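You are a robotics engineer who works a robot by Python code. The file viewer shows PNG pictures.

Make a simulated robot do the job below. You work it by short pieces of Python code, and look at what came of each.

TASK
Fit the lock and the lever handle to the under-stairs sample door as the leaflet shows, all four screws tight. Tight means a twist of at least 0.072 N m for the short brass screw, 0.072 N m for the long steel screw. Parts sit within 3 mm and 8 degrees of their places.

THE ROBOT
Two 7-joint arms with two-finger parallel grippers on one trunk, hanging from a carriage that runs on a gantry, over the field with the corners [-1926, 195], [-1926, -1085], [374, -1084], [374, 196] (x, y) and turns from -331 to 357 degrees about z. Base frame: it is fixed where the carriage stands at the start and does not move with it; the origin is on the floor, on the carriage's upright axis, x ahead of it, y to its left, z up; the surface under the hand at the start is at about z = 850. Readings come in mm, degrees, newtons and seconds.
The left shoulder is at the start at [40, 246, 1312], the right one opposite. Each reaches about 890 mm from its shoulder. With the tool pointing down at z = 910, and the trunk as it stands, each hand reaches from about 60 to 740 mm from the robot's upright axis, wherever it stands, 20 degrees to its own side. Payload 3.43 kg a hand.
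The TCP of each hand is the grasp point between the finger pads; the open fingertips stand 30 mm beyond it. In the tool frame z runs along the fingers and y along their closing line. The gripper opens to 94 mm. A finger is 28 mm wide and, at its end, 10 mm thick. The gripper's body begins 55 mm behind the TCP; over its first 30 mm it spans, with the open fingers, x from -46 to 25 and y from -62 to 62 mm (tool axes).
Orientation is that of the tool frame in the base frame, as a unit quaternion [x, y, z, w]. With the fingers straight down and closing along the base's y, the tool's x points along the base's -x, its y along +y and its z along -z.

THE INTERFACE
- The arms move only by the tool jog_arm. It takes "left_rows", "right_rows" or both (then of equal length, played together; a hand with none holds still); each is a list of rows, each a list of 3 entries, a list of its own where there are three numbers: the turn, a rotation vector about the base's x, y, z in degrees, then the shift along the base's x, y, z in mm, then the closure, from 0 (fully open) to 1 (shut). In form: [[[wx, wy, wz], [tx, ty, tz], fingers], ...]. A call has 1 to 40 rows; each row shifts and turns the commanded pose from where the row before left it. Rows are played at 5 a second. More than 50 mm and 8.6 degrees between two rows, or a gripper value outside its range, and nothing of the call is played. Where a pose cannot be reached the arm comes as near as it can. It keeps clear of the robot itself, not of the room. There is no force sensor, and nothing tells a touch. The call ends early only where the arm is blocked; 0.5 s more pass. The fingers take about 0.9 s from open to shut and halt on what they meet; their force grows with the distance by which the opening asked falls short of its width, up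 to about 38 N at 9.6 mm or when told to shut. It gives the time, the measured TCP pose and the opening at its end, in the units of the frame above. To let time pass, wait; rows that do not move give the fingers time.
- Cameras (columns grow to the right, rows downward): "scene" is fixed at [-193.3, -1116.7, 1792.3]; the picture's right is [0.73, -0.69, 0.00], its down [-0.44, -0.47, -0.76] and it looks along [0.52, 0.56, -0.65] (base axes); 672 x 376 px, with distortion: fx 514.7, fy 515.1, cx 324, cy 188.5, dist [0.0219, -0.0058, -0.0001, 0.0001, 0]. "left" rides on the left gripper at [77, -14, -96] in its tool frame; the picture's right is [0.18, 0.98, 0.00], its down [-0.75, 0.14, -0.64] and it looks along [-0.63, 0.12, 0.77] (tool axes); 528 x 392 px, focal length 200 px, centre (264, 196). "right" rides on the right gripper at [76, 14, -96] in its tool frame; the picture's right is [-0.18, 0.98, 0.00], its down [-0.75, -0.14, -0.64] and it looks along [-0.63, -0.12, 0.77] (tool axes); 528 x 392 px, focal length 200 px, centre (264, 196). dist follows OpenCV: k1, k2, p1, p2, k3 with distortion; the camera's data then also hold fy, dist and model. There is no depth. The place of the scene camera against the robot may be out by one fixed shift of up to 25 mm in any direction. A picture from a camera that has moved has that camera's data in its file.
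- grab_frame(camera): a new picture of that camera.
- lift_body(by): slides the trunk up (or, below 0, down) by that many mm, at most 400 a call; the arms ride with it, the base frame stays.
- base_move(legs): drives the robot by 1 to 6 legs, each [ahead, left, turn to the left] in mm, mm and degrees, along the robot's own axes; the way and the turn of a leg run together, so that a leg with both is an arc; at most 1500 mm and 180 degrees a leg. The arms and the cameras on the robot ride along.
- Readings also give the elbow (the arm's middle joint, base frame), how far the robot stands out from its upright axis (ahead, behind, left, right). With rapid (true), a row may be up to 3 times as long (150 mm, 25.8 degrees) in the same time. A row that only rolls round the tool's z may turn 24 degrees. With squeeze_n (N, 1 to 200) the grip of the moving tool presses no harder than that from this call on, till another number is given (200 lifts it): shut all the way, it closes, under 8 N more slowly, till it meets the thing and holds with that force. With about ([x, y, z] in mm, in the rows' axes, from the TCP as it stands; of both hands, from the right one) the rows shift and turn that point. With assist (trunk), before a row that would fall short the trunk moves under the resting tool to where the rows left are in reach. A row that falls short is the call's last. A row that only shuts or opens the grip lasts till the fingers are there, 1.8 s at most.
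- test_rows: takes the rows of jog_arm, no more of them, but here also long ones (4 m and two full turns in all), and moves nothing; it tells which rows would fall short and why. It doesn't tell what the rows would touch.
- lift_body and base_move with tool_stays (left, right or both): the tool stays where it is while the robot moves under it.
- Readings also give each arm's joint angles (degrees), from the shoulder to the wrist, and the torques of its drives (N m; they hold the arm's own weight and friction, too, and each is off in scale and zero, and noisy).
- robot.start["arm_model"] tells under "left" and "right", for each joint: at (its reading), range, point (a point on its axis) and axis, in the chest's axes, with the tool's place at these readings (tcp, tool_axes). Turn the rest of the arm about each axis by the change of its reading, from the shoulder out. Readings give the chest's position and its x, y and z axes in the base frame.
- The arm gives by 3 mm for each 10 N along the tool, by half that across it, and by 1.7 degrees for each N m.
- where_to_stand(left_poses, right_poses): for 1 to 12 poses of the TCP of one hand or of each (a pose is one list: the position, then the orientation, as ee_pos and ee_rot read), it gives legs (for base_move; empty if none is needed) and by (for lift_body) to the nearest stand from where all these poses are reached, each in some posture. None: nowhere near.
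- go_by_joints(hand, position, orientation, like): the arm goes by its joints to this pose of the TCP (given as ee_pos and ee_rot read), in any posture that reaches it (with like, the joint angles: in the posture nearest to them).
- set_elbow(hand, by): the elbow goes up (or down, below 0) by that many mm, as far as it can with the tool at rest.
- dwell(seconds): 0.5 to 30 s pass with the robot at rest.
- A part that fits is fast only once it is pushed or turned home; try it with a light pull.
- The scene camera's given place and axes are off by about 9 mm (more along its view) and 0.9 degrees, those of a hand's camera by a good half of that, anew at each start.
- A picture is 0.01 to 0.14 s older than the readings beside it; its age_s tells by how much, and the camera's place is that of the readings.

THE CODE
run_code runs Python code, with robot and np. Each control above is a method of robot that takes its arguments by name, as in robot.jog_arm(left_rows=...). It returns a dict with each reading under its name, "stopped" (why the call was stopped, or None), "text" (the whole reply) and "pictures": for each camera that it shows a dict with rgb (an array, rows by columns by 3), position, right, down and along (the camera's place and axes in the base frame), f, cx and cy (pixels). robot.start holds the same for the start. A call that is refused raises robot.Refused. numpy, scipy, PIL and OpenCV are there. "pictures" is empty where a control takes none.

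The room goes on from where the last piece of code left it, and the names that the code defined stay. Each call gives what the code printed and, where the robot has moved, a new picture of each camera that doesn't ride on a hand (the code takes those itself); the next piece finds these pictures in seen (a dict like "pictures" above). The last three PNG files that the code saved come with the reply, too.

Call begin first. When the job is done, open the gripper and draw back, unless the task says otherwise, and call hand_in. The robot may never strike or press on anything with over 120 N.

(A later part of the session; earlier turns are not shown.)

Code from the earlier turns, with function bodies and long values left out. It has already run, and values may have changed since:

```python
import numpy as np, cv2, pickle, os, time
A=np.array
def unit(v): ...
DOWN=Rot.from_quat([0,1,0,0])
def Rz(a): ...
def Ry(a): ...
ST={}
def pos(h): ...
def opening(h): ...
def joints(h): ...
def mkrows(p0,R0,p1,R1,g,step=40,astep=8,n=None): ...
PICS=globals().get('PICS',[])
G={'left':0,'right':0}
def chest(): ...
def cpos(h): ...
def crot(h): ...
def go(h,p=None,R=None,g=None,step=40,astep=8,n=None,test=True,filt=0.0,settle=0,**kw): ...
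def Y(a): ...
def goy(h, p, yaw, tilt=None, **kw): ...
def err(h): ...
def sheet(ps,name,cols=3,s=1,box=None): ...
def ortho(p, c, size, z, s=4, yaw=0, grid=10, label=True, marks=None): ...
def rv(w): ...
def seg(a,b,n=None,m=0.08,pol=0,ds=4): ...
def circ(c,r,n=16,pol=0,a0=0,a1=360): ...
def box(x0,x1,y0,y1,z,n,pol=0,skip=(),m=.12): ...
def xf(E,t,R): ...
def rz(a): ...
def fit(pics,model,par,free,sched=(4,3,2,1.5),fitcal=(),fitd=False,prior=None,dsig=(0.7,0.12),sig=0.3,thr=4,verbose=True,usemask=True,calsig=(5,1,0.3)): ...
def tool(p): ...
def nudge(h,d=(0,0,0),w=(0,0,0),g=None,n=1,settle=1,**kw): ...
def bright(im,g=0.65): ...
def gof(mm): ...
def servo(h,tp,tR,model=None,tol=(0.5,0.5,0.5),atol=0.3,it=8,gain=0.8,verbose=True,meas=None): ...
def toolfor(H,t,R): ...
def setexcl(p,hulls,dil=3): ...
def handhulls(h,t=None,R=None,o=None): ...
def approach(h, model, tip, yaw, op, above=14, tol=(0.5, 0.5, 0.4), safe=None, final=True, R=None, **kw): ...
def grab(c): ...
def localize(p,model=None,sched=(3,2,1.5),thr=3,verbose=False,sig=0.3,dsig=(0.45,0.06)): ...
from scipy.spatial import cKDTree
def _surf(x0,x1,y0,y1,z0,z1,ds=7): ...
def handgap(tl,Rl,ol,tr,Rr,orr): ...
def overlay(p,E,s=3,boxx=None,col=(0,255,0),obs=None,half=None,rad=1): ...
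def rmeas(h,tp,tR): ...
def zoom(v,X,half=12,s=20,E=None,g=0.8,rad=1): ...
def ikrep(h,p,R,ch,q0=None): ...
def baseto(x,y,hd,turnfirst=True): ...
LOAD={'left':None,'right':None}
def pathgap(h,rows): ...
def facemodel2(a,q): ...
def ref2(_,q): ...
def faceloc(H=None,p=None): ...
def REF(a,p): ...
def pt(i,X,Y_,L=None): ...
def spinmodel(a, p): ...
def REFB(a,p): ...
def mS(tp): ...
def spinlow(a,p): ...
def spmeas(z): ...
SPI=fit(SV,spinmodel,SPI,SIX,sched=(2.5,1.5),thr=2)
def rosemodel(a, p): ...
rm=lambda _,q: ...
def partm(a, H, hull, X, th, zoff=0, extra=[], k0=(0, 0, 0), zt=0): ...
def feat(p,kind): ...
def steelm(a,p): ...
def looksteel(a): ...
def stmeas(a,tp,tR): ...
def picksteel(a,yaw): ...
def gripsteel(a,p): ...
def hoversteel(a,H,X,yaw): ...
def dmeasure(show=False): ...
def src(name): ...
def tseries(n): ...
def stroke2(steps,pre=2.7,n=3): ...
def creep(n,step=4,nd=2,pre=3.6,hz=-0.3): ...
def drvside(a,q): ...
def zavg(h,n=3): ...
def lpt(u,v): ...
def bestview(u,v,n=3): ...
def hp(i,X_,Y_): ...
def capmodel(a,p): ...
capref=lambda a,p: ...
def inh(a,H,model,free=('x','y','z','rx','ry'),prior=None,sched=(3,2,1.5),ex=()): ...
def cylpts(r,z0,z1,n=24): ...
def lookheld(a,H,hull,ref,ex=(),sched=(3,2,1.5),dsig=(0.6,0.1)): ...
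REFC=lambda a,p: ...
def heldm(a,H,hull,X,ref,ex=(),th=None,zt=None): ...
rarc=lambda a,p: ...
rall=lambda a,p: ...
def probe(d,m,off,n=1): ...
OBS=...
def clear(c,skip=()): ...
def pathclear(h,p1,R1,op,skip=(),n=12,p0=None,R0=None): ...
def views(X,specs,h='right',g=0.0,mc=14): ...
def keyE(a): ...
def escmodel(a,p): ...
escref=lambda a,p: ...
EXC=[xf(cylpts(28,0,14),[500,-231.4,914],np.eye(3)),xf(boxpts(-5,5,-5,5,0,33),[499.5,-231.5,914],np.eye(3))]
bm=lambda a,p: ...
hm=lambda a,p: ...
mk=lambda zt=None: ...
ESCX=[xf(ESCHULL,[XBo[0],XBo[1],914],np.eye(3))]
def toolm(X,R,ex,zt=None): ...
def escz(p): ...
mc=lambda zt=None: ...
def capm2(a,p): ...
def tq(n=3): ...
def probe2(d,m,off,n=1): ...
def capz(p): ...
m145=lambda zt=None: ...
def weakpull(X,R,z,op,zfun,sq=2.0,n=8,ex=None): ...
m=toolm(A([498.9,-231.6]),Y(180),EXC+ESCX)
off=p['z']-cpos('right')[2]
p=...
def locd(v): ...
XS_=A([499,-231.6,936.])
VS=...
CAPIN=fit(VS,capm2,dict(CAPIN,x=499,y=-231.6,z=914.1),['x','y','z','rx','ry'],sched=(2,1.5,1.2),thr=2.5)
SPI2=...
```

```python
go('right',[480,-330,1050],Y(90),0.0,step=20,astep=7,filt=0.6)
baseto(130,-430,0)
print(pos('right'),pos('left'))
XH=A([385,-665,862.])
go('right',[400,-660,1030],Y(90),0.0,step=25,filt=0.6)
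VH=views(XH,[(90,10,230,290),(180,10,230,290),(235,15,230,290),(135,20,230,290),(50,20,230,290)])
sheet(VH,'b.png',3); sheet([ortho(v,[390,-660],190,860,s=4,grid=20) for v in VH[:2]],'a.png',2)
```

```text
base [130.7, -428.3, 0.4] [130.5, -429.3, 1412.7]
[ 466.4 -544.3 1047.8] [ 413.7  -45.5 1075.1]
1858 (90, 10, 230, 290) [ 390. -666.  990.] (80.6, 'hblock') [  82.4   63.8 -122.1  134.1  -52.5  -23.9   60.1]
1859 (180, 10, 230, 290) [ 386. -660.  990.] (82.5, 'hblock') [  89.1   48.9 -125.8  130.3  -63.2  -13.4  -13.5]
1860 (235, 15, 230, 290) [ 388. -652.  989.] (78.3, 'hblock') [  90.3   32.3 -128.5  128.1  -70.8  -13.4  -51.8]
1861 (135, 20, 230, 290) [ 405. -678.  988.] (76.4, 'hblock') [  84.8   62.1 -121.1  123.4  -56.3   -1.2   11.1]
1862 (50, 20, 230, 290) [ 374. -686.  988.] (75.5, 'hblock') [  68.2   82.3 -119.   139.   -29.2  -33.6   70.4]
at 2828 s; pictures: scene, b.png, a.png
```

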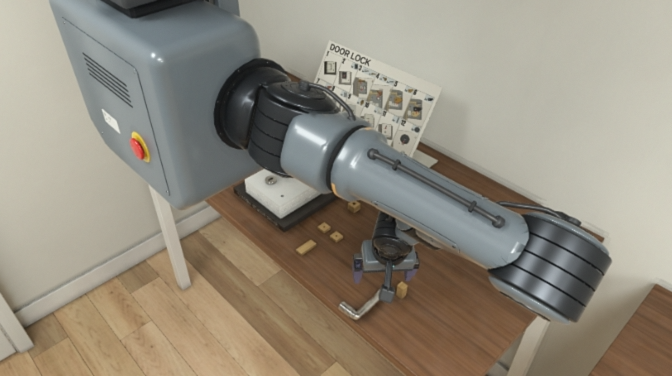

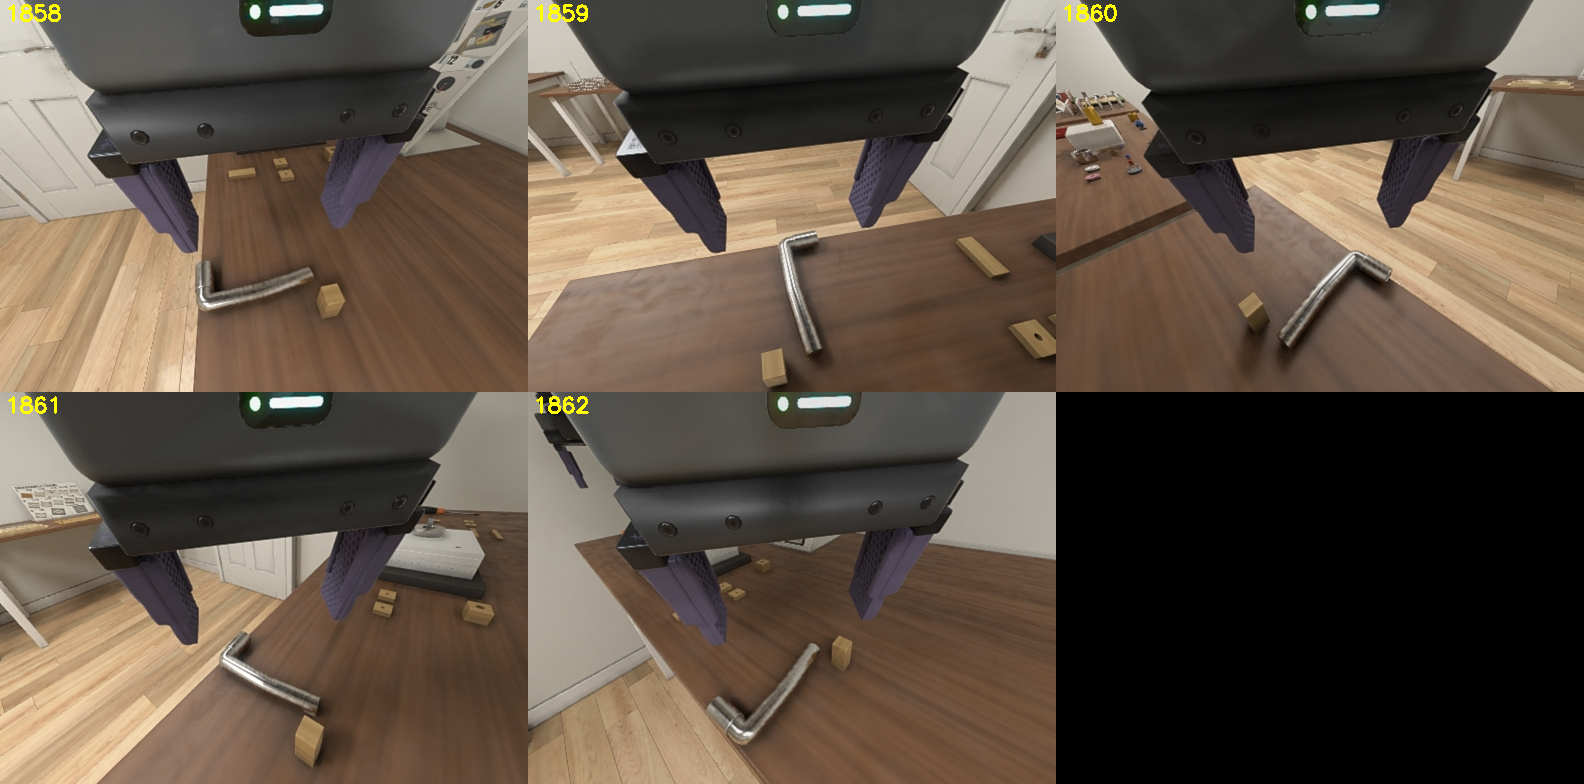

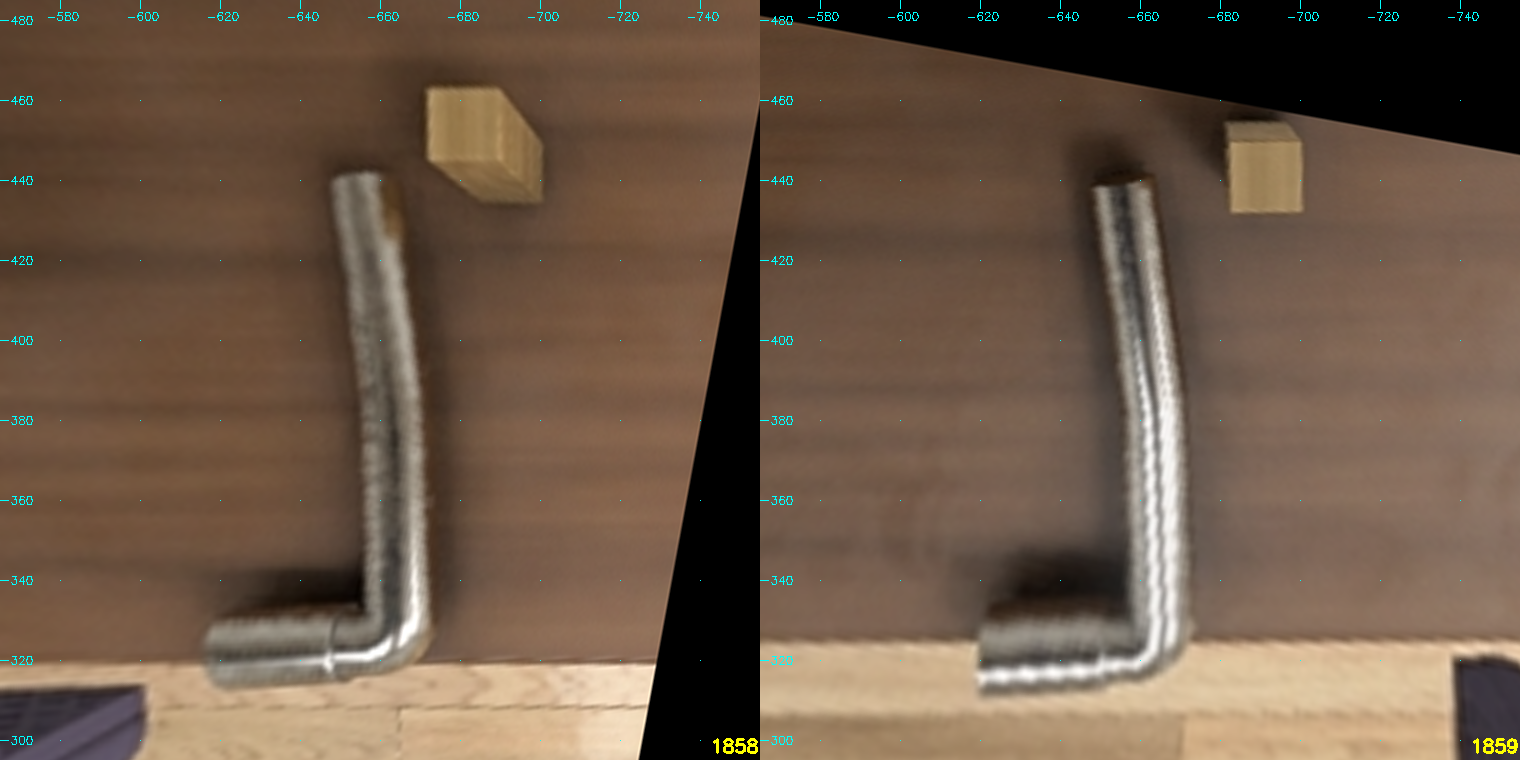

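```python
OBS['hblock']=(433,457,-703,-679,886); OBS['handle']=(310,444,-676,-616,870)
XN=A([322,-635,859.])
VH2=views(XN,[(70,25,165,290),(130,25,165,290),(190,20,165,290),(240,25,165,290),(270,55,165,290)],mc=15)
sheet([zoom(v,XN,45,7) for v in VH2],'a.png',3)
```

```text
1863 (70, 25, 165, 290) [ 331. -631.  932.] (28.8, 'handle') [  54.8   71.7 -120.3  132.3  -13.3  -31.4   44.5]
1864 (130, 25, 165, 290) [ 323. -625.  932.] (28.9, 'handle') [  69.4   58.7 -121.8  125.7  -44.1  -12.    14.4]
1865 (190, 20, 165, 290) [ 308. -630.  931.] (27.9, 'handle') [  74.8   37.  -126.7  124.2  -62.6  -15.9  -16.6]
1866 (240, 25, 165, 290) [ 312. -637.  932.] (28.4, 'handle') [  76.2   17.7 -131.6  121.8  -75.7  -16.9  -42.7]
Traceback (most recent call last):
  File "code293", line 3, in <module>
    VH2=views(XN,[(70,25,165,290),(130,25,165,290),(190,20,165,290),(240,25,165,290),(270,55,165,290)],mc=15)
  File "code268", line 18, in views
    go(h,vp,vR,g,step=25,astep=7,settle=2,filt=0.6); out.append(grab(h)); print(out[-1]['id'],s_,np.round(vp),c,joints(h))
    ~~^^^^^^^^^^^^^^^^^^^^^^^^^^^^^^^^^^^^^^^^^^^^^
RuntimeError: right hand would fall short: row 6 (row 6: joint 2, 3, 5 at its end (1 is at the shoulder); short by 3.0 mm and 4.0 degrees; the last pose is in reach with the trunk moved by -150.0 mm; with assist the robot looks for a place from which the rows are in reach)
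at 2836 s; pictures: scene
```

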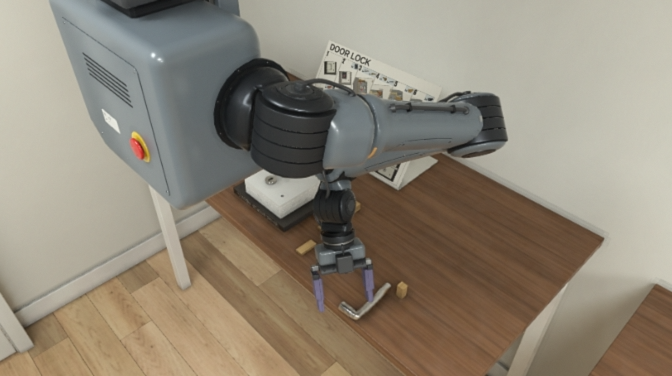

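```python
VH2=[PICS[i] for i in (1863,1864,1865,1866)]+views(XN+[0,10,0],[(270,38,165,290)],mc=15)
sheet([zoom(v,XN,45,7) for v in VH2],'a.png',3)
```

```text
1867 (270, 38, 165, 290) [ 315. -615.  932.] (29.4, 'handle') [  78.4  -11.1 -142.5  115.4  -78.5   -7.4  -49. ]
at 2838 s; pictures: scene, a.png
```

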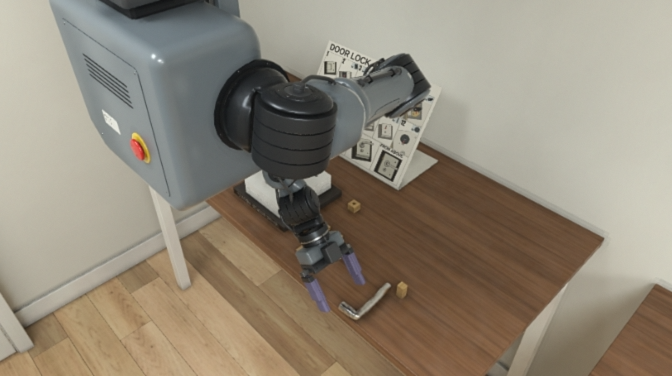

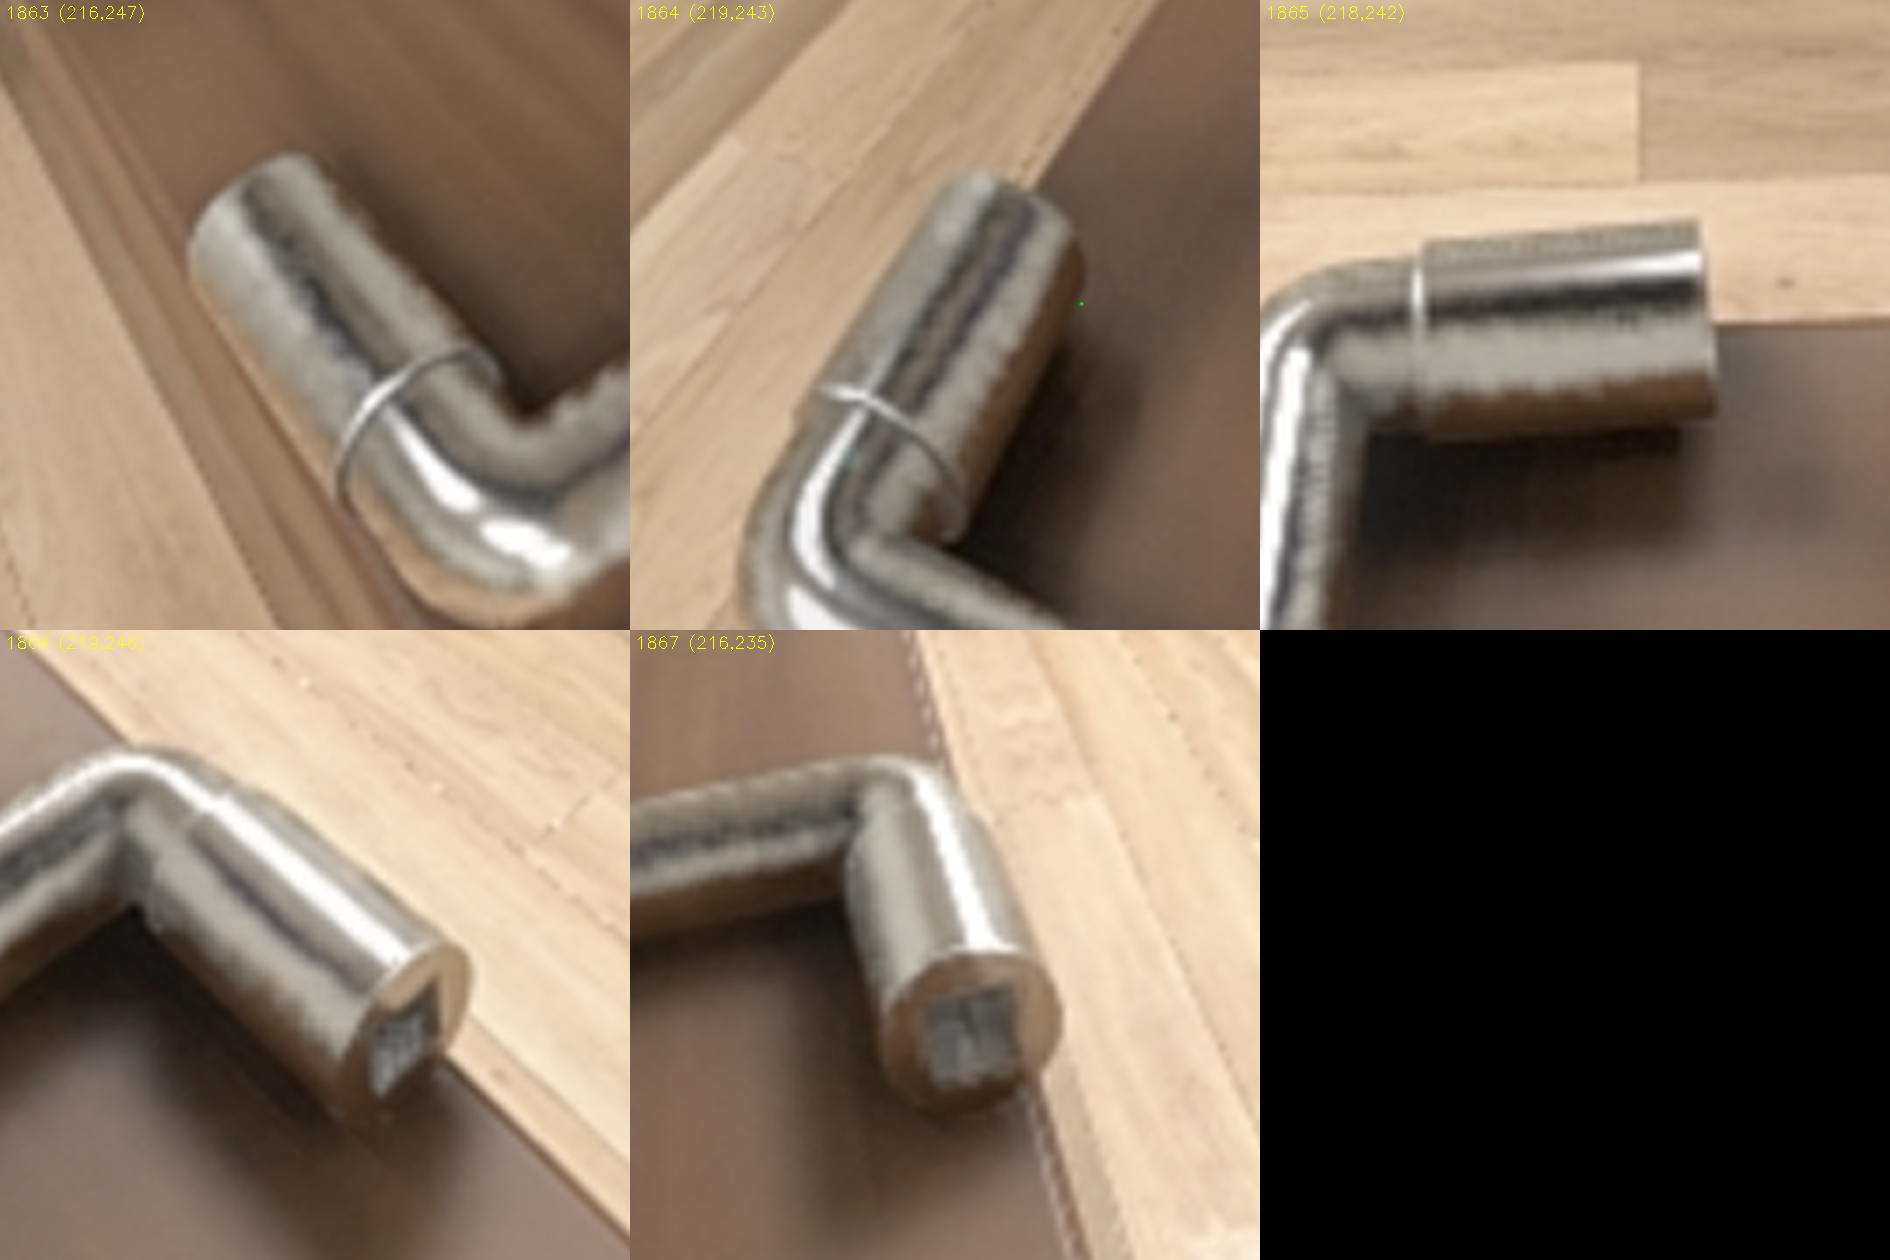

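```python
def hpose(a): return A([a['x'],a['y'],a['z']]), rv([a['wx'],a['wy'],a['wz']])@a['R0']
def hset(a,t,R): return dict(a,x=t[0],y=t[1],z=t[2],wx=0.,wy=0.,wz=0.,R0=A(R))
def hloc(a,X): t,R=hpose(a); return t+R@A(X,float)
def hrel(p,a): t,R=tool(p); to,Ro=hpose(a); return R.T@(to-t),R.T@Ro
def hheld(tR,a,H): t,R=tR; return hset(a,t+R@H[0],R@H[1])
def silh(P0,P1,r0,r1,c,n,m=0.06):
    P0=A(P0,float);P1=A(P1,float); d=unit(P1-P0); v=c-(P0+P1)/2; v=v-d*(v@d); D=np.linalg.norm(v); v=v/D; ca=min(1,(r0+r1)/2/D); sa=np.sqrt(1-ca*ca); w=np.cross(d,v)
    return np.vstack([seg(P0+r0*(ca*v+s*sa*w),P1+r1*(ca*v+s*sa*w),n,m=m) for s in(1,-1)])
US=[14,45,70,95,114]
def hmodel(a,p,parts=None):
    parts=parts or a.get('parts','sceL'); t,R=hpose(a); c=R.T@(A(p['position'])-t); E=[]; phi=np.degrees(np.arctan2(c[1],c[0]))
    key=('hv',a.get('key',0))
    if key not in p: p[key]=(c[2]<-25,c[0]>a['L']+20)
    sock,end=p[key]
    if 's' in parts: E.append(silh([0,0,a.get('s0',0.5)],[0,0,a['h1']-1],a['r1'],a['r1'],c,10))
    if 'c' in parts:
        E.append(circ([0,0,0],a['r1'],12,a0=phi+180-75,a1=phi+180+75) if sock else circ([0,0,0],a['r1'],10,a0=phi-70,a1=phi+70))
        if sock and 'q' in parts: s=a['sq']/2; E.append(box(-s,s,-s,s,0,3,m=.25))
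    if 'L' in parts:
        for i in a.get('segs',range(len(US)-1)): E.append(silh([US[i],0,a['z%d'%i]],[US[i+1],0,a['z%d'%(i+1)]],a['r3'],a['r3'],c,7))
    if 'e' in parts:
        d=unit(A([US[-1]-US[-2],0,a['z4']-a['z3']])); P=A([US[-1],0,a['z4']])+d*(a['L']-US[-1]); ex=A([0,1.,0]); ey=np.cross(d,ex); M=np.c_[ex,ey,d]; cc=M.T@(c-P); ph=np.degrees(np.arctan2(cc[1],cc[0]))+(180 if end else 0)
        E.append(xf(circ([0,0,0],a['r3'],6,a0=ph-55,a1=ph+55),P,M))
    if 'b' in parts:
        B=[A([a['bo']*(1-np.cos(q)),0,a['z0']-a['bo']+a['bo']*np.sin(q)]) for q in np.radians([-0,30,60,90])]
        for i in range(3):
            S=silh(B[i],B[i+1],a['r3'],a['r3'],c,2,m=0.25); o=(B[i]+B[i+1])/2-A([a['bo'],0,a['z0']-a['bo']])
            E.append(S[:2] if (S[0,:3]-(B[i]+B[i+1])/2)@o>(S[2,:3]-(B[i]+B[i+1])/2)@o else S[2:])
    return xf(np.vstack(E),t,R)
zz=unit(A([4.0,-46,0])); xx=unit(np.cross([0,0,1],zz)); 
HN=hset(dict(r1=9.3,h1=30,r3=8,z0=46.5,z1=48.5,z2=49,z3=48,z4=46.5,L=119,sq=8.6,bo=8),[322,-619.5,859.3],np.c_[xx,np.cross(zz,xx),zz]); print(HN['R0'])
HN=fit(VH+VH2,hmodel,HN,['x','y','z','wx','wy','wz','r1','r3','z0','z1','z2','z3','z4','L'],sched=(4,3,2,1.5),fitd=True,thr=2.5,prior=dict(wx=3,wy=2,wz=3))
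sheet([zoom(v,hloc(HN,[50,0,35]),75,4,E=hmodel(HN,v,'sceLb')) for v in VH[:3]]+[zoom(v,XN,50,6,E=hmodel(HN,v,'scqeLb')) for v in (VH2[0],VH2[2],VH2[4])],'a.png',3)
```

```text
[[ 1.    0.    0.09]
 [ 0.09  0.   -1.  ]
 [-0.    1.    0.  ]]
n 797 med|r| 0.22 x=321.87(0.29) y=-621.17(0.28) z=858.93(0.43) wx=-1.98(0.18) wy=0.56(0.08) wz=-1.06(0.16) r1=9.64(0.03) r3=6.74(0.02) z0=43.61(0.13) z1=45.62(0.17) z2=45.02(0.22) z3=43.19(0.29) z4=42.02(0.34) L=118.14(0.25)
at 2838 s; pictures: a.png
```

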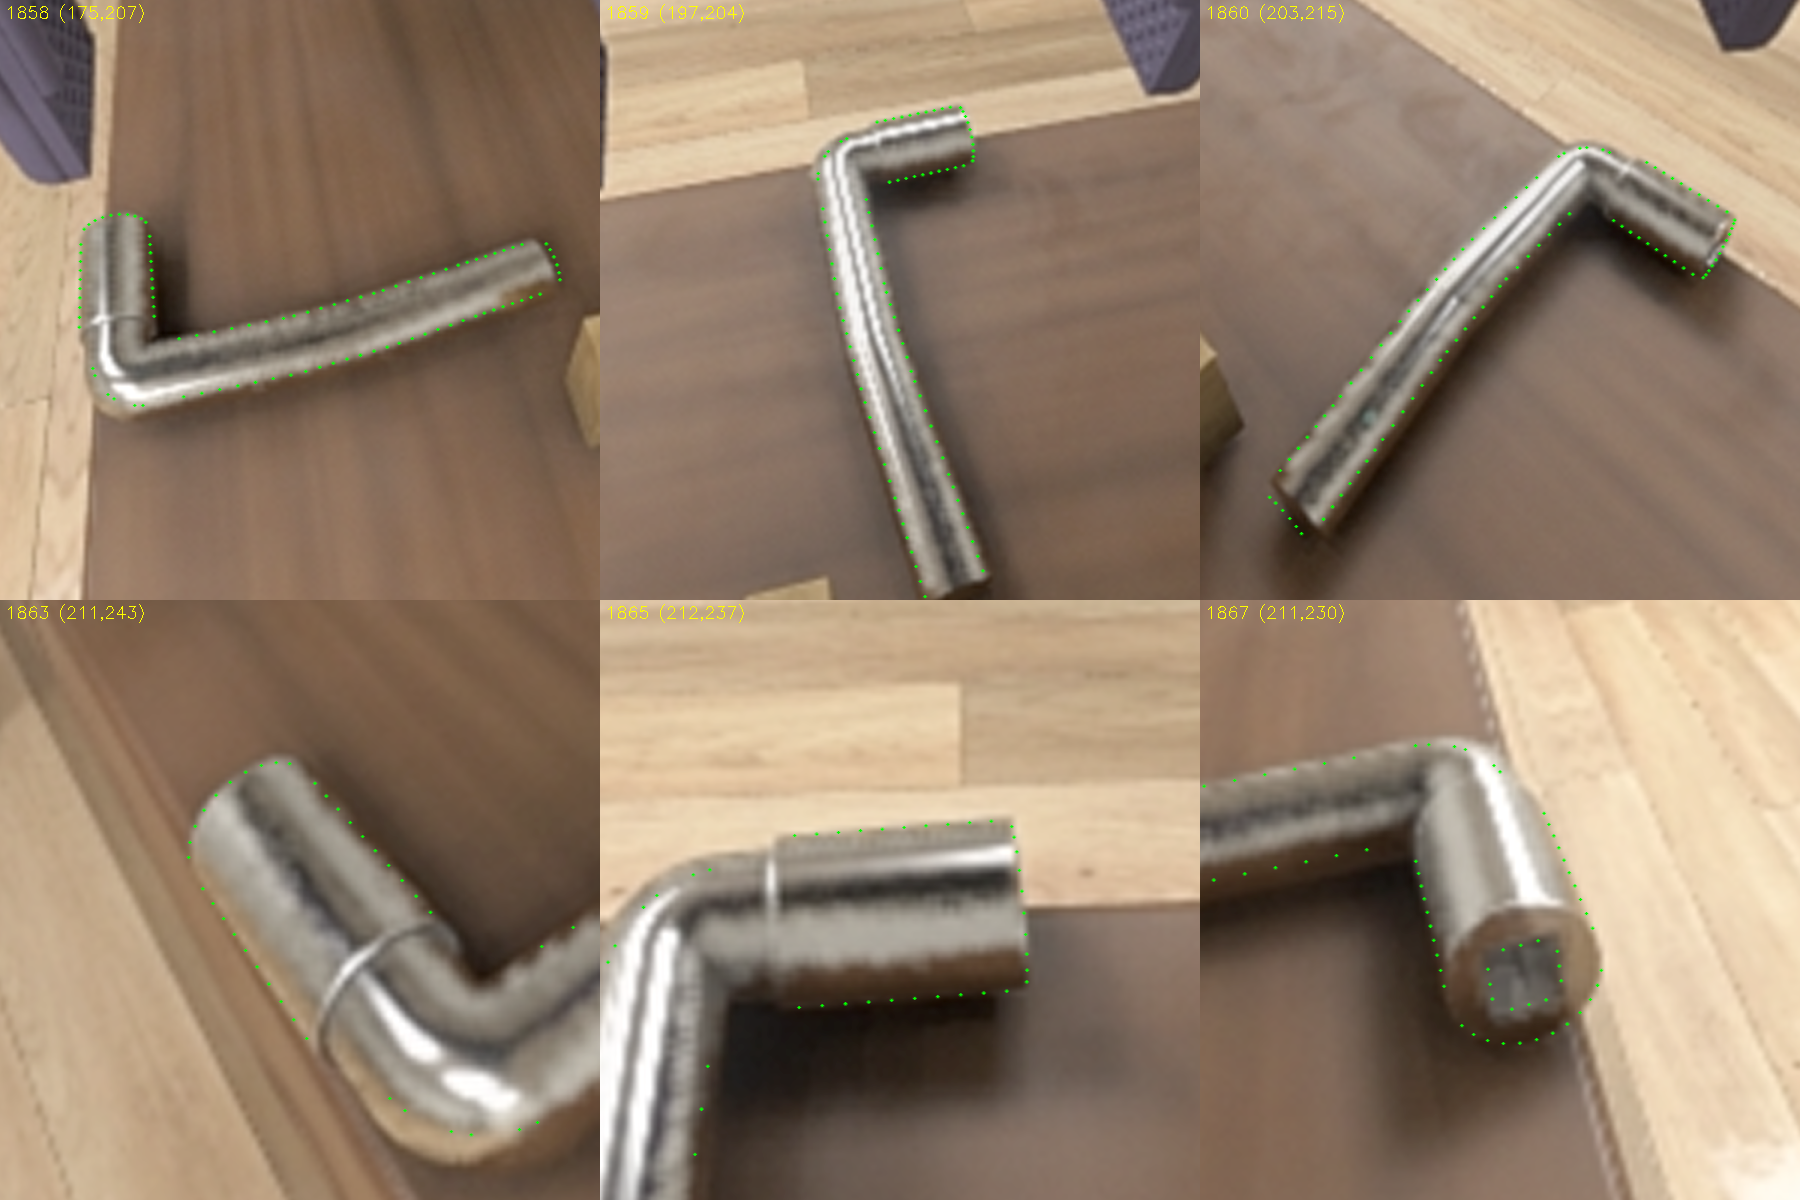

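```python
go('right',[360,-650,1000],Y(220),0.0,step=20,astep=6,filt=0.6)
goy('right',[398,-661,960],186,g=gof(36),settle=2,filt=0.6); print(joints('right'))
# hand-over geometry, for several directions of the lever
def hframe(psi): l=rz(psi)@A([1.,0,0]); z=A([0,0,1.]); return np.c_[l,np.cross(z,l),z]
HRg=(lambda t,R,to,Ro:(R.T@(to-t),R.T@Ro))(A([398,-661,881.3]),Y(186).as_matrix(),*hpose(HN)); print(HRg)
def ho_poses(X,psi,uB=13,dz=20):
    F=hframe(psi); tr,Rr=toolfor(HRg,X,F); Rl=Y(psi); tl=A(X)+F@A([uB,0,44+dz]); return tr,Rr,tl,Rl
for bx,by in ((130,-430),):
  for psi in (-180,-210,-240,-270):
    for X in ([560,-450,1040],[480,-450,1040]):
        tr,Rr,tl,Rl=ho_poses(A(X,float),psi)
        print(psi,X,np.round(tr),'gap %.1f'%handgap(tl,Rl.as_matrix(),36,tr,Rr.as_matrix(),16))
        print('   R',ikrep('right',tr,Rr,chest())); print('   L',ikrep('left',tl,Rl,chest()))
```

```text
[  78.5   51.2 -121.   128.6  -61.2  -29.2  -24.5]
(array([-71.55, -47.57,  22.37]), array([[ 1.  ,  0.01, -0.04],
       [ 0.04, -0.03,  1.  ],
       [ 0.01, -1.  , -0.03]]))
-180 [560, -450, 1040] [ 487. -472. 1086.] gap 2.2
   R e 0.0 q [37, 55, -79, 110, -10, 35, 128] elbow [ 308. -935. 1244.]
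   L e 0.0 q [106, 3, -117, 100, -62, 12, 6] elbow [ 500. -194. 1494.]
-180 [480, -450, 1040] [ 407. -472. 1086.] gap 2.2
   R e 0.0 q [28, 61, -78, 121, -8, 29, 122] elbow [ 266. -955. 1248.]
   L e 0.0 q [108, 2, -115, 114, -61, 7, 20] elbow [ 498. -198. 1504.]
-210 [560, -450, 1040] [ 486. -432. 1086.] gap 2.2
   R e 91.1 q [90, -16, -147, 118, -82, -115, -37] elbow [ 492. -564. 1391.]
   L e 0.0 q [106, 4, -117, 100, -62, 11, -25] elbow [ 501. -188. 1494.]
-210 [480, -450, 1040] [ 406. -432. 1086.] gap 2.2
   R e 75.5 q [84, -14, -147, 127, -74, -115, -57] elbow [ 490. -573. 1358.]
   L e 0.0 q [108, 3, -115, 115, -61, 6, -11] elbow [ 498. -191. 1504.]
-240 [560, -450, 1040] [ 505. -398. 1086.] gap 2.2
   R e 0.2 q [83, -6, -141, 117, -60, -115, -79] elbow [ 501. -621. 1352.]
   L e 0.0 q [106, 4, -117, 100, -62, 11, -56] elbow [ 501. -184. 1494.]
-240 [480, -450, 1040] [ 425. -398. 1086.] gap 2.2
   R e 573.5 q [-10, -23, -105, 2, -84, -115, 19] elbow [ 119. -514. 1119.]
   L e 0.0 q [108, 4, -115, 114, -61, 6, -42] elbow [ 498. -186. 1504.]
-270 [560, -450, 1040] [ 538. -377. 1086.] gap 2.2
   R e 17.1 q [71, -1, -124, 105, -30, -115, -119] elbow [ 484. -642. 1286.]
   L e 0.0 q [106, 4, -117, 99, -62, 12, -87] elbow [ 501. -183. 1493.]
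-270 [480, -450, 1040] [ 458. -377. 1086.] gap 2.2
   R e 546.0 q [0, -23, -97, 2, -84, -115, 33] elbow [ 165. -513. 1115.]
   L e 0.0 q [108, 4, -116, 114, -61, 7, -73] elbow [ 498. -183. 1504.]
at 2842 s; pictures: scene
```

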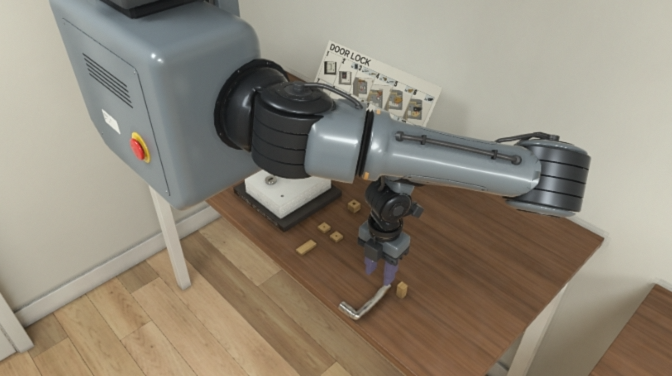

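```python
for n in ('handgap','_surf','handpts','gap2'):
    s=src(n); print(s[0],s[1].rstrip()) if s else print(n,'none')
def wire(x0,x1,y0,y1,z0,z1):
    E=[]
    for z in(z0,z1):
        for a_,b_ in (((x0,y0),(x1,y0)),((x1,y0),(x1,y1)),((x1,y1),(x0,y1)),((x0,y1),(x0,y0))): E.append(seg([*a_,z],[*b_,z],14,m=0))
    for x in(x0,x1):
        for y in(y0,y1): E.append(seg([x,y,z0],[x,y,z1],6,m=0))
    return np.vstack(E)
v=PICS[1535]; tr,Rr=tool(PICS[1536]); a1=overlay(v,xf(wire(-46,25,-62,62,-85,-55),tr,Rr),7,(195,140,335,250))
v=PICS[1526]; tl,Rl=tool(PICS[1527]); a2=overlay(v,xf(wire(-46,25,-62,62,-85,-55),tl,Rl),7,(175,120,315,230))
sheet([bright(a1,0.6),bright(a2,0.6)],'a.png',2)
```

```text
lib20.py def handgap(tl,Rl,ol,tr,Rr,orr):
    return cKDTree(handcloud(tl,Rl,ol)).query(handcloud(tr,Rr,orr))[0].min()
lib20.py def _surf(x0,x1,y0,y1,z0,z1,ds=7):
    g=[np.linspace(a,b,max(2,int(abs(b-a)/ds)+1)) for a,b in((x0,x1),(y0,y1),(z0,z1))]
    return np.stack(np.meshgrid(*g),-1).reshape(-1,3)
handpts none
lib31.py def gap2(tl,Rl,tr,Rr,orr=94):
    return cKDTree(_coarse2('left',A(tl),Rl,33)).query(_coarse2('right',A(tr),Rr,orr))[0].min()
at 2842 s; pictures: a.png
```

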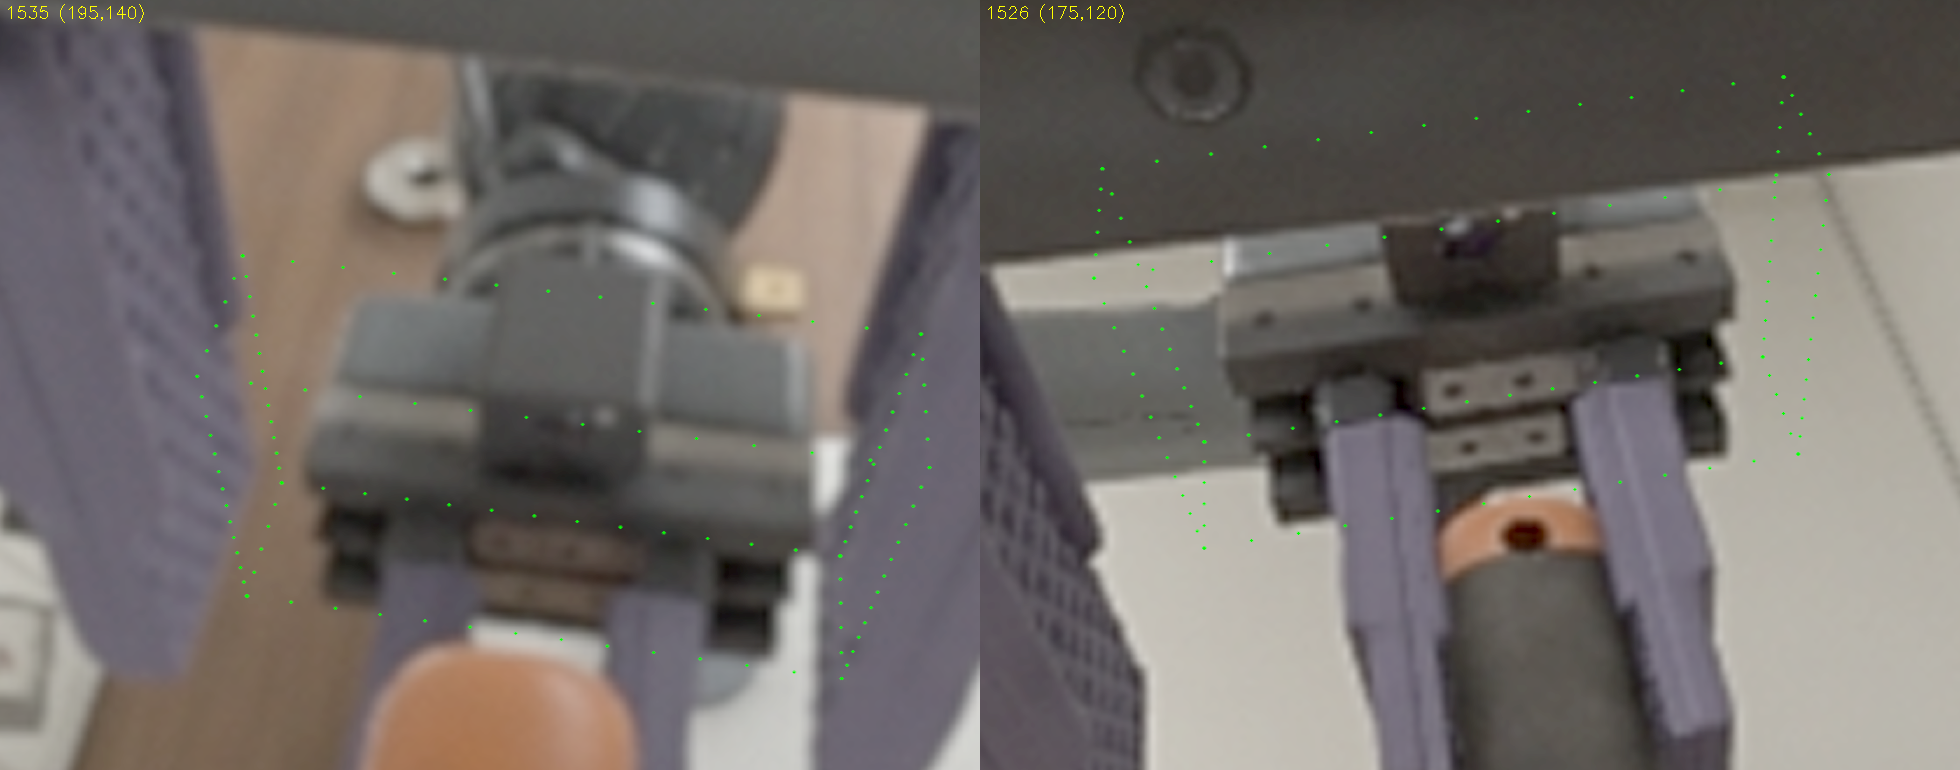

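```python
def _coarse(t,R,o):
    w=max(53,o/2+20)
    B=[_surf(-14,14,s*o/2,s*(o/2+10),0,30,7) for s in(1,-1)]+[_surf(-15,15,s*o/2,s*(o/2+18),-55,3,9) for s in(1,-1)]+[_surf(-46,30,-w,w,-135,-52,11),_surf(-48,48,-48,48,-290,-135,16),_surf(30,105,-35,35,-135,-75,14)]
    return np.vstack(B)@R.T+t
def gap3(tl,Rl,ol,tr,Rr,orr): return cKDTree(_coarse(A(tl),Rl,ol)).query(_coarse(A(tr),Rr,orr))[0].min()
tr,Rr,tl,Rl=ho_poses(A([520,-450,1040.]),-180,dz=22); print('gap',gap3(tl,Rl.as_matrix(),40,tr,Rr.as_matrix(),16),gap3(tl,Rl.as_matrix(),17,tr,Rr.as_matrix(),40))
uA=74; zA=np.interp(uA,US,[HN['z%d'%i] for i in range(5)]); PA=hloc(HN,[uA,0,zA]); dA=hloc(HN,[uA+14,0,np.interp(uA+14,US,[HN['z%d'%i] for i in range(5)])])-hloc(HN,[uA-14,0,np.interp(uA-14,US,[HN['z%d'%i] for i in range(5)])])
yawH=180+np.degrees(np.arctan2(dA[1],dA[0])); print(PA,yawH)
def href(a,p):
    t,R=tool(p); setexcl(p,handhulls('right',t,R)[:4],1); return hmodel(HN,p,'sceL')
p=approach('right',href,[PA[0],PA[1],856.5],yawH,36,above=18,tol=(1.0,0.5,0.6),final=True)
print(tool(p)[0],pos('right'),p['d'],opening('right'))
sheet([overlay(p,hmodel(HN,p,'sceL'),6,(190,140,350,320))],'a.png',1)
```

```text
gap 24.896647044541414 24.896647044541414
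[ 398.74 -660.75  859.52] 187.07516582751646
servo 0 e [-0.02  0.13  0.42] w [ 0.05 -0.    0.34] (71, 0.3, [0.22, 0.16, 0.25]) id 1868
Traceback (most recent call last):
  File "code298", line 11, in <module>
    p=approach('right',href,[PA[0],PA[1],856.5],yawH,36,above=18,tol=(1.0,0.5,0.6),final=True)
RuntimeError: poor fit (60, 0.49, [0.19, 0.14, 0.26]) d [ 0.01  0.37  0.06  0.01  0.02 -0.07]
at 2845 s; pictures: scene, bad.png
```

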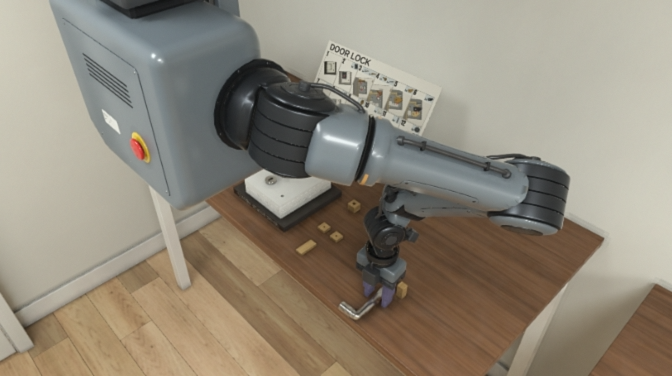

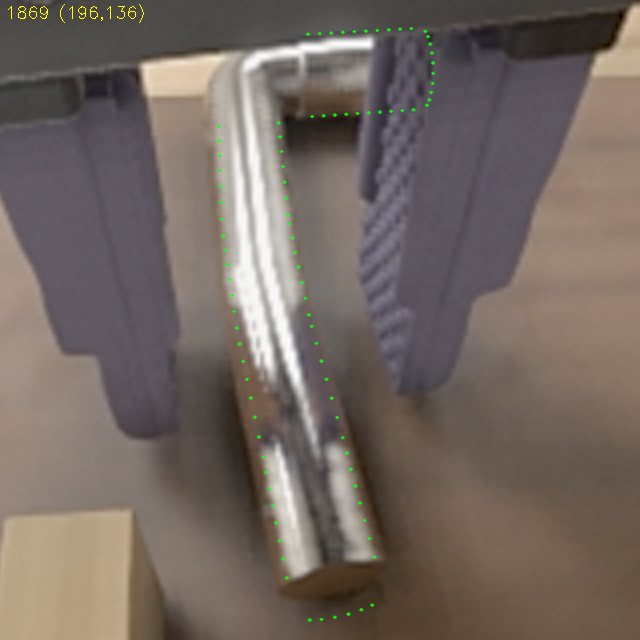

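```python
tpH=A([PA[0],PA[1],881.6]); print(pos('right'))
p,e,w=servo('right',None,None,meas=rmeas('right',tpH,Y(yawH)),tol=(1.0,0.7,0.6),atol=0.6,gain=0.6)
print(pos('right'),err('right'),ST['right_joint torques'])
HR0_=hrel(p,HN)
nudge('right',g=gof(24),settle=2); nudge('right',g=1.0,settle=7,squeeze_n=8); print(opening('right')); nudge('right',g=1.0,settle=3,squeeze_n=200); print(opening('right'),pos('right'))
p1=grab('right'); T0=tq(5)
nudge('right',[0,0,8],n=3,settle=2); p2=grab('right'); T1=tq(5); print(T0,T1,opening('right'))
sheet([overlay(v,hmodel(hheld(tool(v),HN,HR0_),v,'sceL'),5,(190,130,350,310)) for v in (p1,p2)],'a.png',2)
```

```text
[ 397.2 -661.6  885.7]
servo 7 e [-0.08  0.84  1.75] w [-0.03  0.04  0.2 ] None id 1877
[ 398.5 -661.5  880. ] (array([-1.33, -1.07, -2.46]), array([-0.14, -0.16, -0.23])) [13.71, 2.02, 5.22, 3.41, 0.0, 0.22, 0.01]
16.0
15.5 [ 398.  -661.9  880. ]
[13.26  1.76  5.25  3.7  -0.07  0.12  0.06] [13.6   1.7   5.55  4.   -0.09  0.16  0.05] 15.5
at 2859 s; pictures: scene, a.png
```

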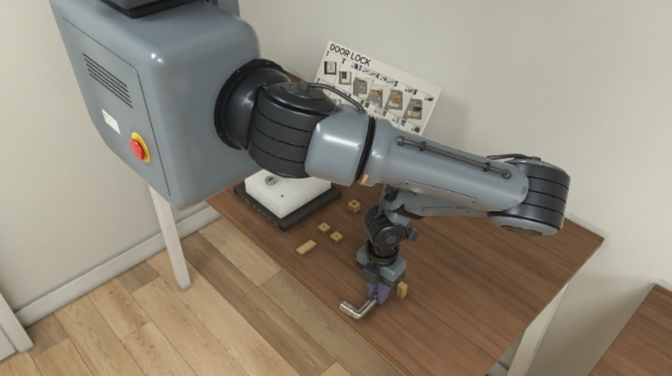

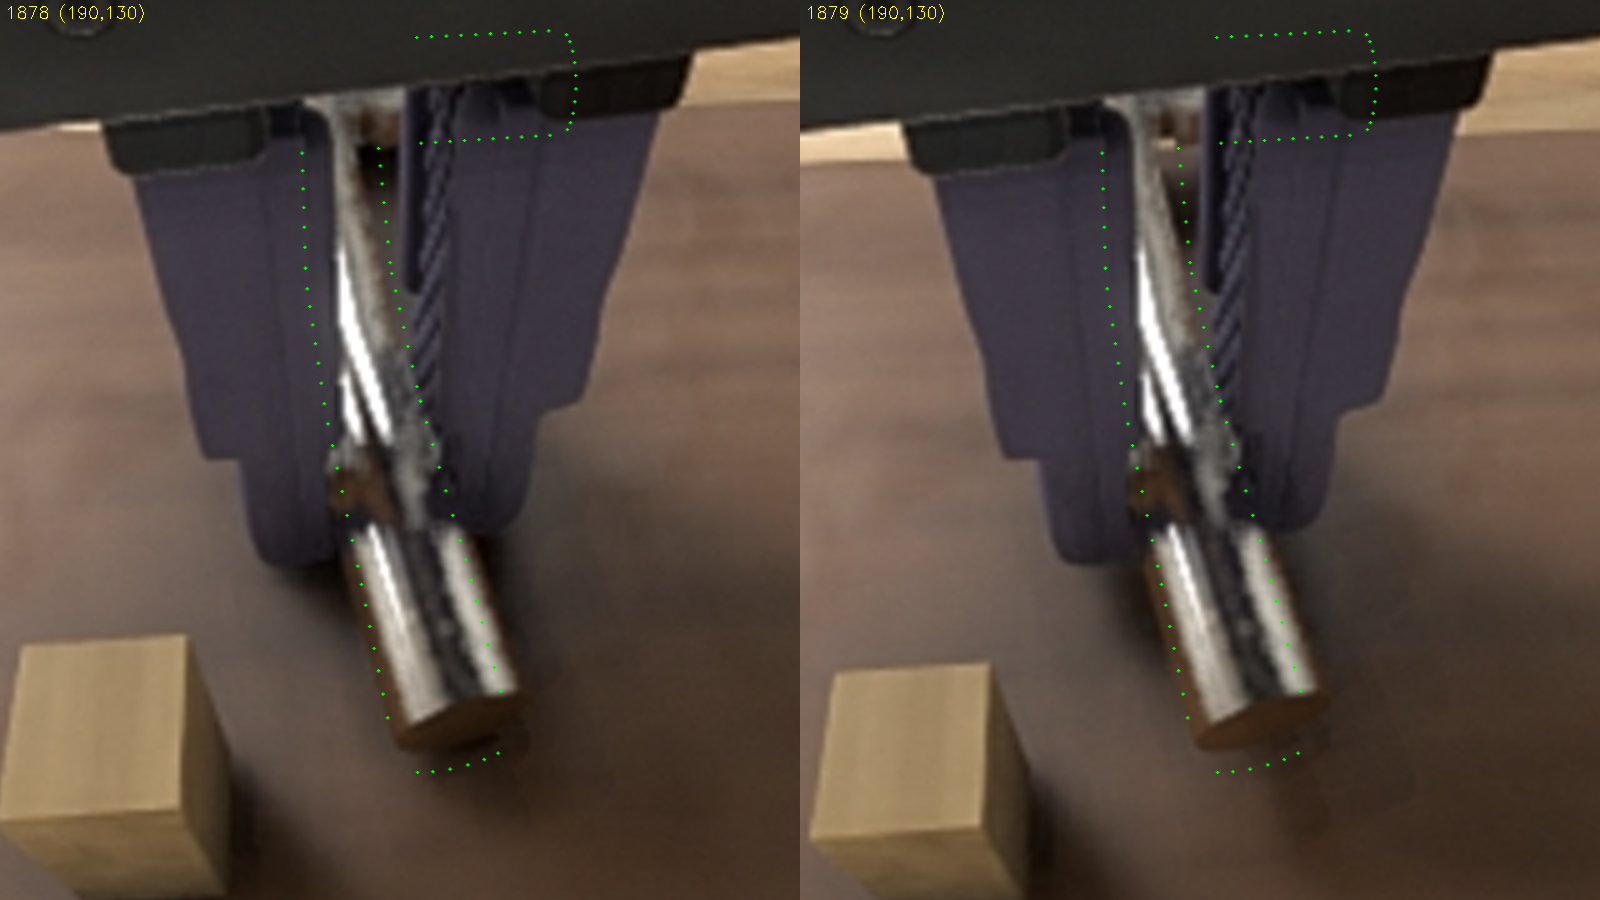

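```python
HRg=(HR0_[0]+[0,0,0.5],HR0_[1]); HN['L']=115; print(HRg)
def hcloud():
    P=[[9.7*np.cos(q),9.7*np.sin(q),z] for q in np.linspace(0,6.28,8) for z in (0,10,20,30,40,50)]+[[u,8.5*np.cos(q),45+8.5*np.sin(q)] for u in range(10,121,10) for q in np.linspace(0,6.28,6)]
    return A(P)
LOAD['right']=hcloud()@HRg[1].T+HRg[0]
go('right',cpos('right')+[0,0,60],step=10); go('right',[440,-620,1030],step=15,filt=0.6)
del OBS['handle']
XO=A([545,-500,975.]); tr,Rr,tl,Rl=ho_poses(XO,-180,dz=22); print(tr,tl)
print(ikrep('right',tr,Rr,chest()),ikrep('left',tl,Rl,chest()))
def chain(h,wps,op,step=20,astep=5):
    rows=[];p0,R0=cpos(h),crot(h)
    for p1,R1 in wps:
        print('clear',pathclear(h,p1,R1,op,p0=p0,R0=R0)); rows+=mkrows(p0,R0,p1,R1,G[h],step,astep,None); p0,R0=A(p1,float),R1
    return rows
Rm=Rz(60)*Ry(-45)*DOWN
W=[([455,-570,1040],Y(100)),([465,-540,1035],Rm),(tr,Rr)]
rows=chain('right',W,16,astep=7); print(len(rows),robot.test_rows(right_rows=rows[:40])['text'],min(pathgap('right',rows)))
```

```text
(array([-71.58, -49.32,  21.39]), array([[ 1.  ,  0.01, -0.05],
       [ 0.05, -0.03,  1.  ],
       [ 0.01, -1.  , -0.03]]))
[ 471.24 -520.79 1021.27] [ 532. -500. 1041.]
e 0.0 q [32, 57, -80, 101, -10, 44, 120] elbow [ 287. -940. 1235.] e 0.0 q [95, -5, -115, 89, -64, 5, 5] elbow [ 504. -242. 1428.]
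clear (123.0, 'hblock')
clear (128.3, 'hblock')
clear (88.0, 'hblock')
35 every row is in reach 369.82264318466775
at 2863 s; pictures: scene
```

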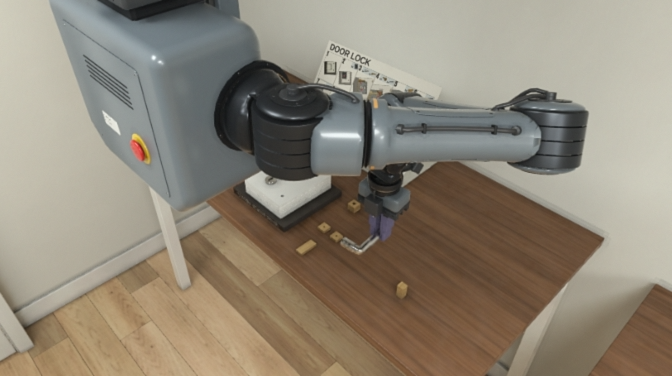

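```python
for p1,R1 in W: go('right',p1,R1,1.0,step=15,astep=5,settle=1,filt=0.6)
print(joints('right'),opening('right'),ST['right_elbow'])
goy('left',[470,-250,1130],-150,g=gof(44),step=25,filt=0.6)
print(pathclear('left',tl+[15,0,75],Rl,44))
goy('left',tl+[15,0,75],-180,step=20,settle=2,filt=0.6)
q=grab('right'); p=grab('left'); a=hheld(tool(q),HN,HRg); print(hpose(a),gap3(*tool(p),44,*tool(q),16))
sheet([overlay(p,hmodel(dict(a,key=2),p,'sceLb'),4,(160,130,370,330)),overlay(q,hmodel(dict(a,key=2),q,'sceLb'),4,(160,130,370,330))],'a.png',2)
```

```text
[ 44.7  57.  -99.1 101.7   4.6  44.4 127.1] 15.5 [314.9, -939.8, 1256.1]
(152.6, 'spindle')
(array([ 545.44, -500.97,  974.4 ]), array([[-1.  ,  0.  , -0.01],
       [-0.  , -1.  ,  0.  ],
       [-0.01,  0.  ,  1.  ]])) 44.65050601737677
at 2880 s; pictures: scene, a.png
```

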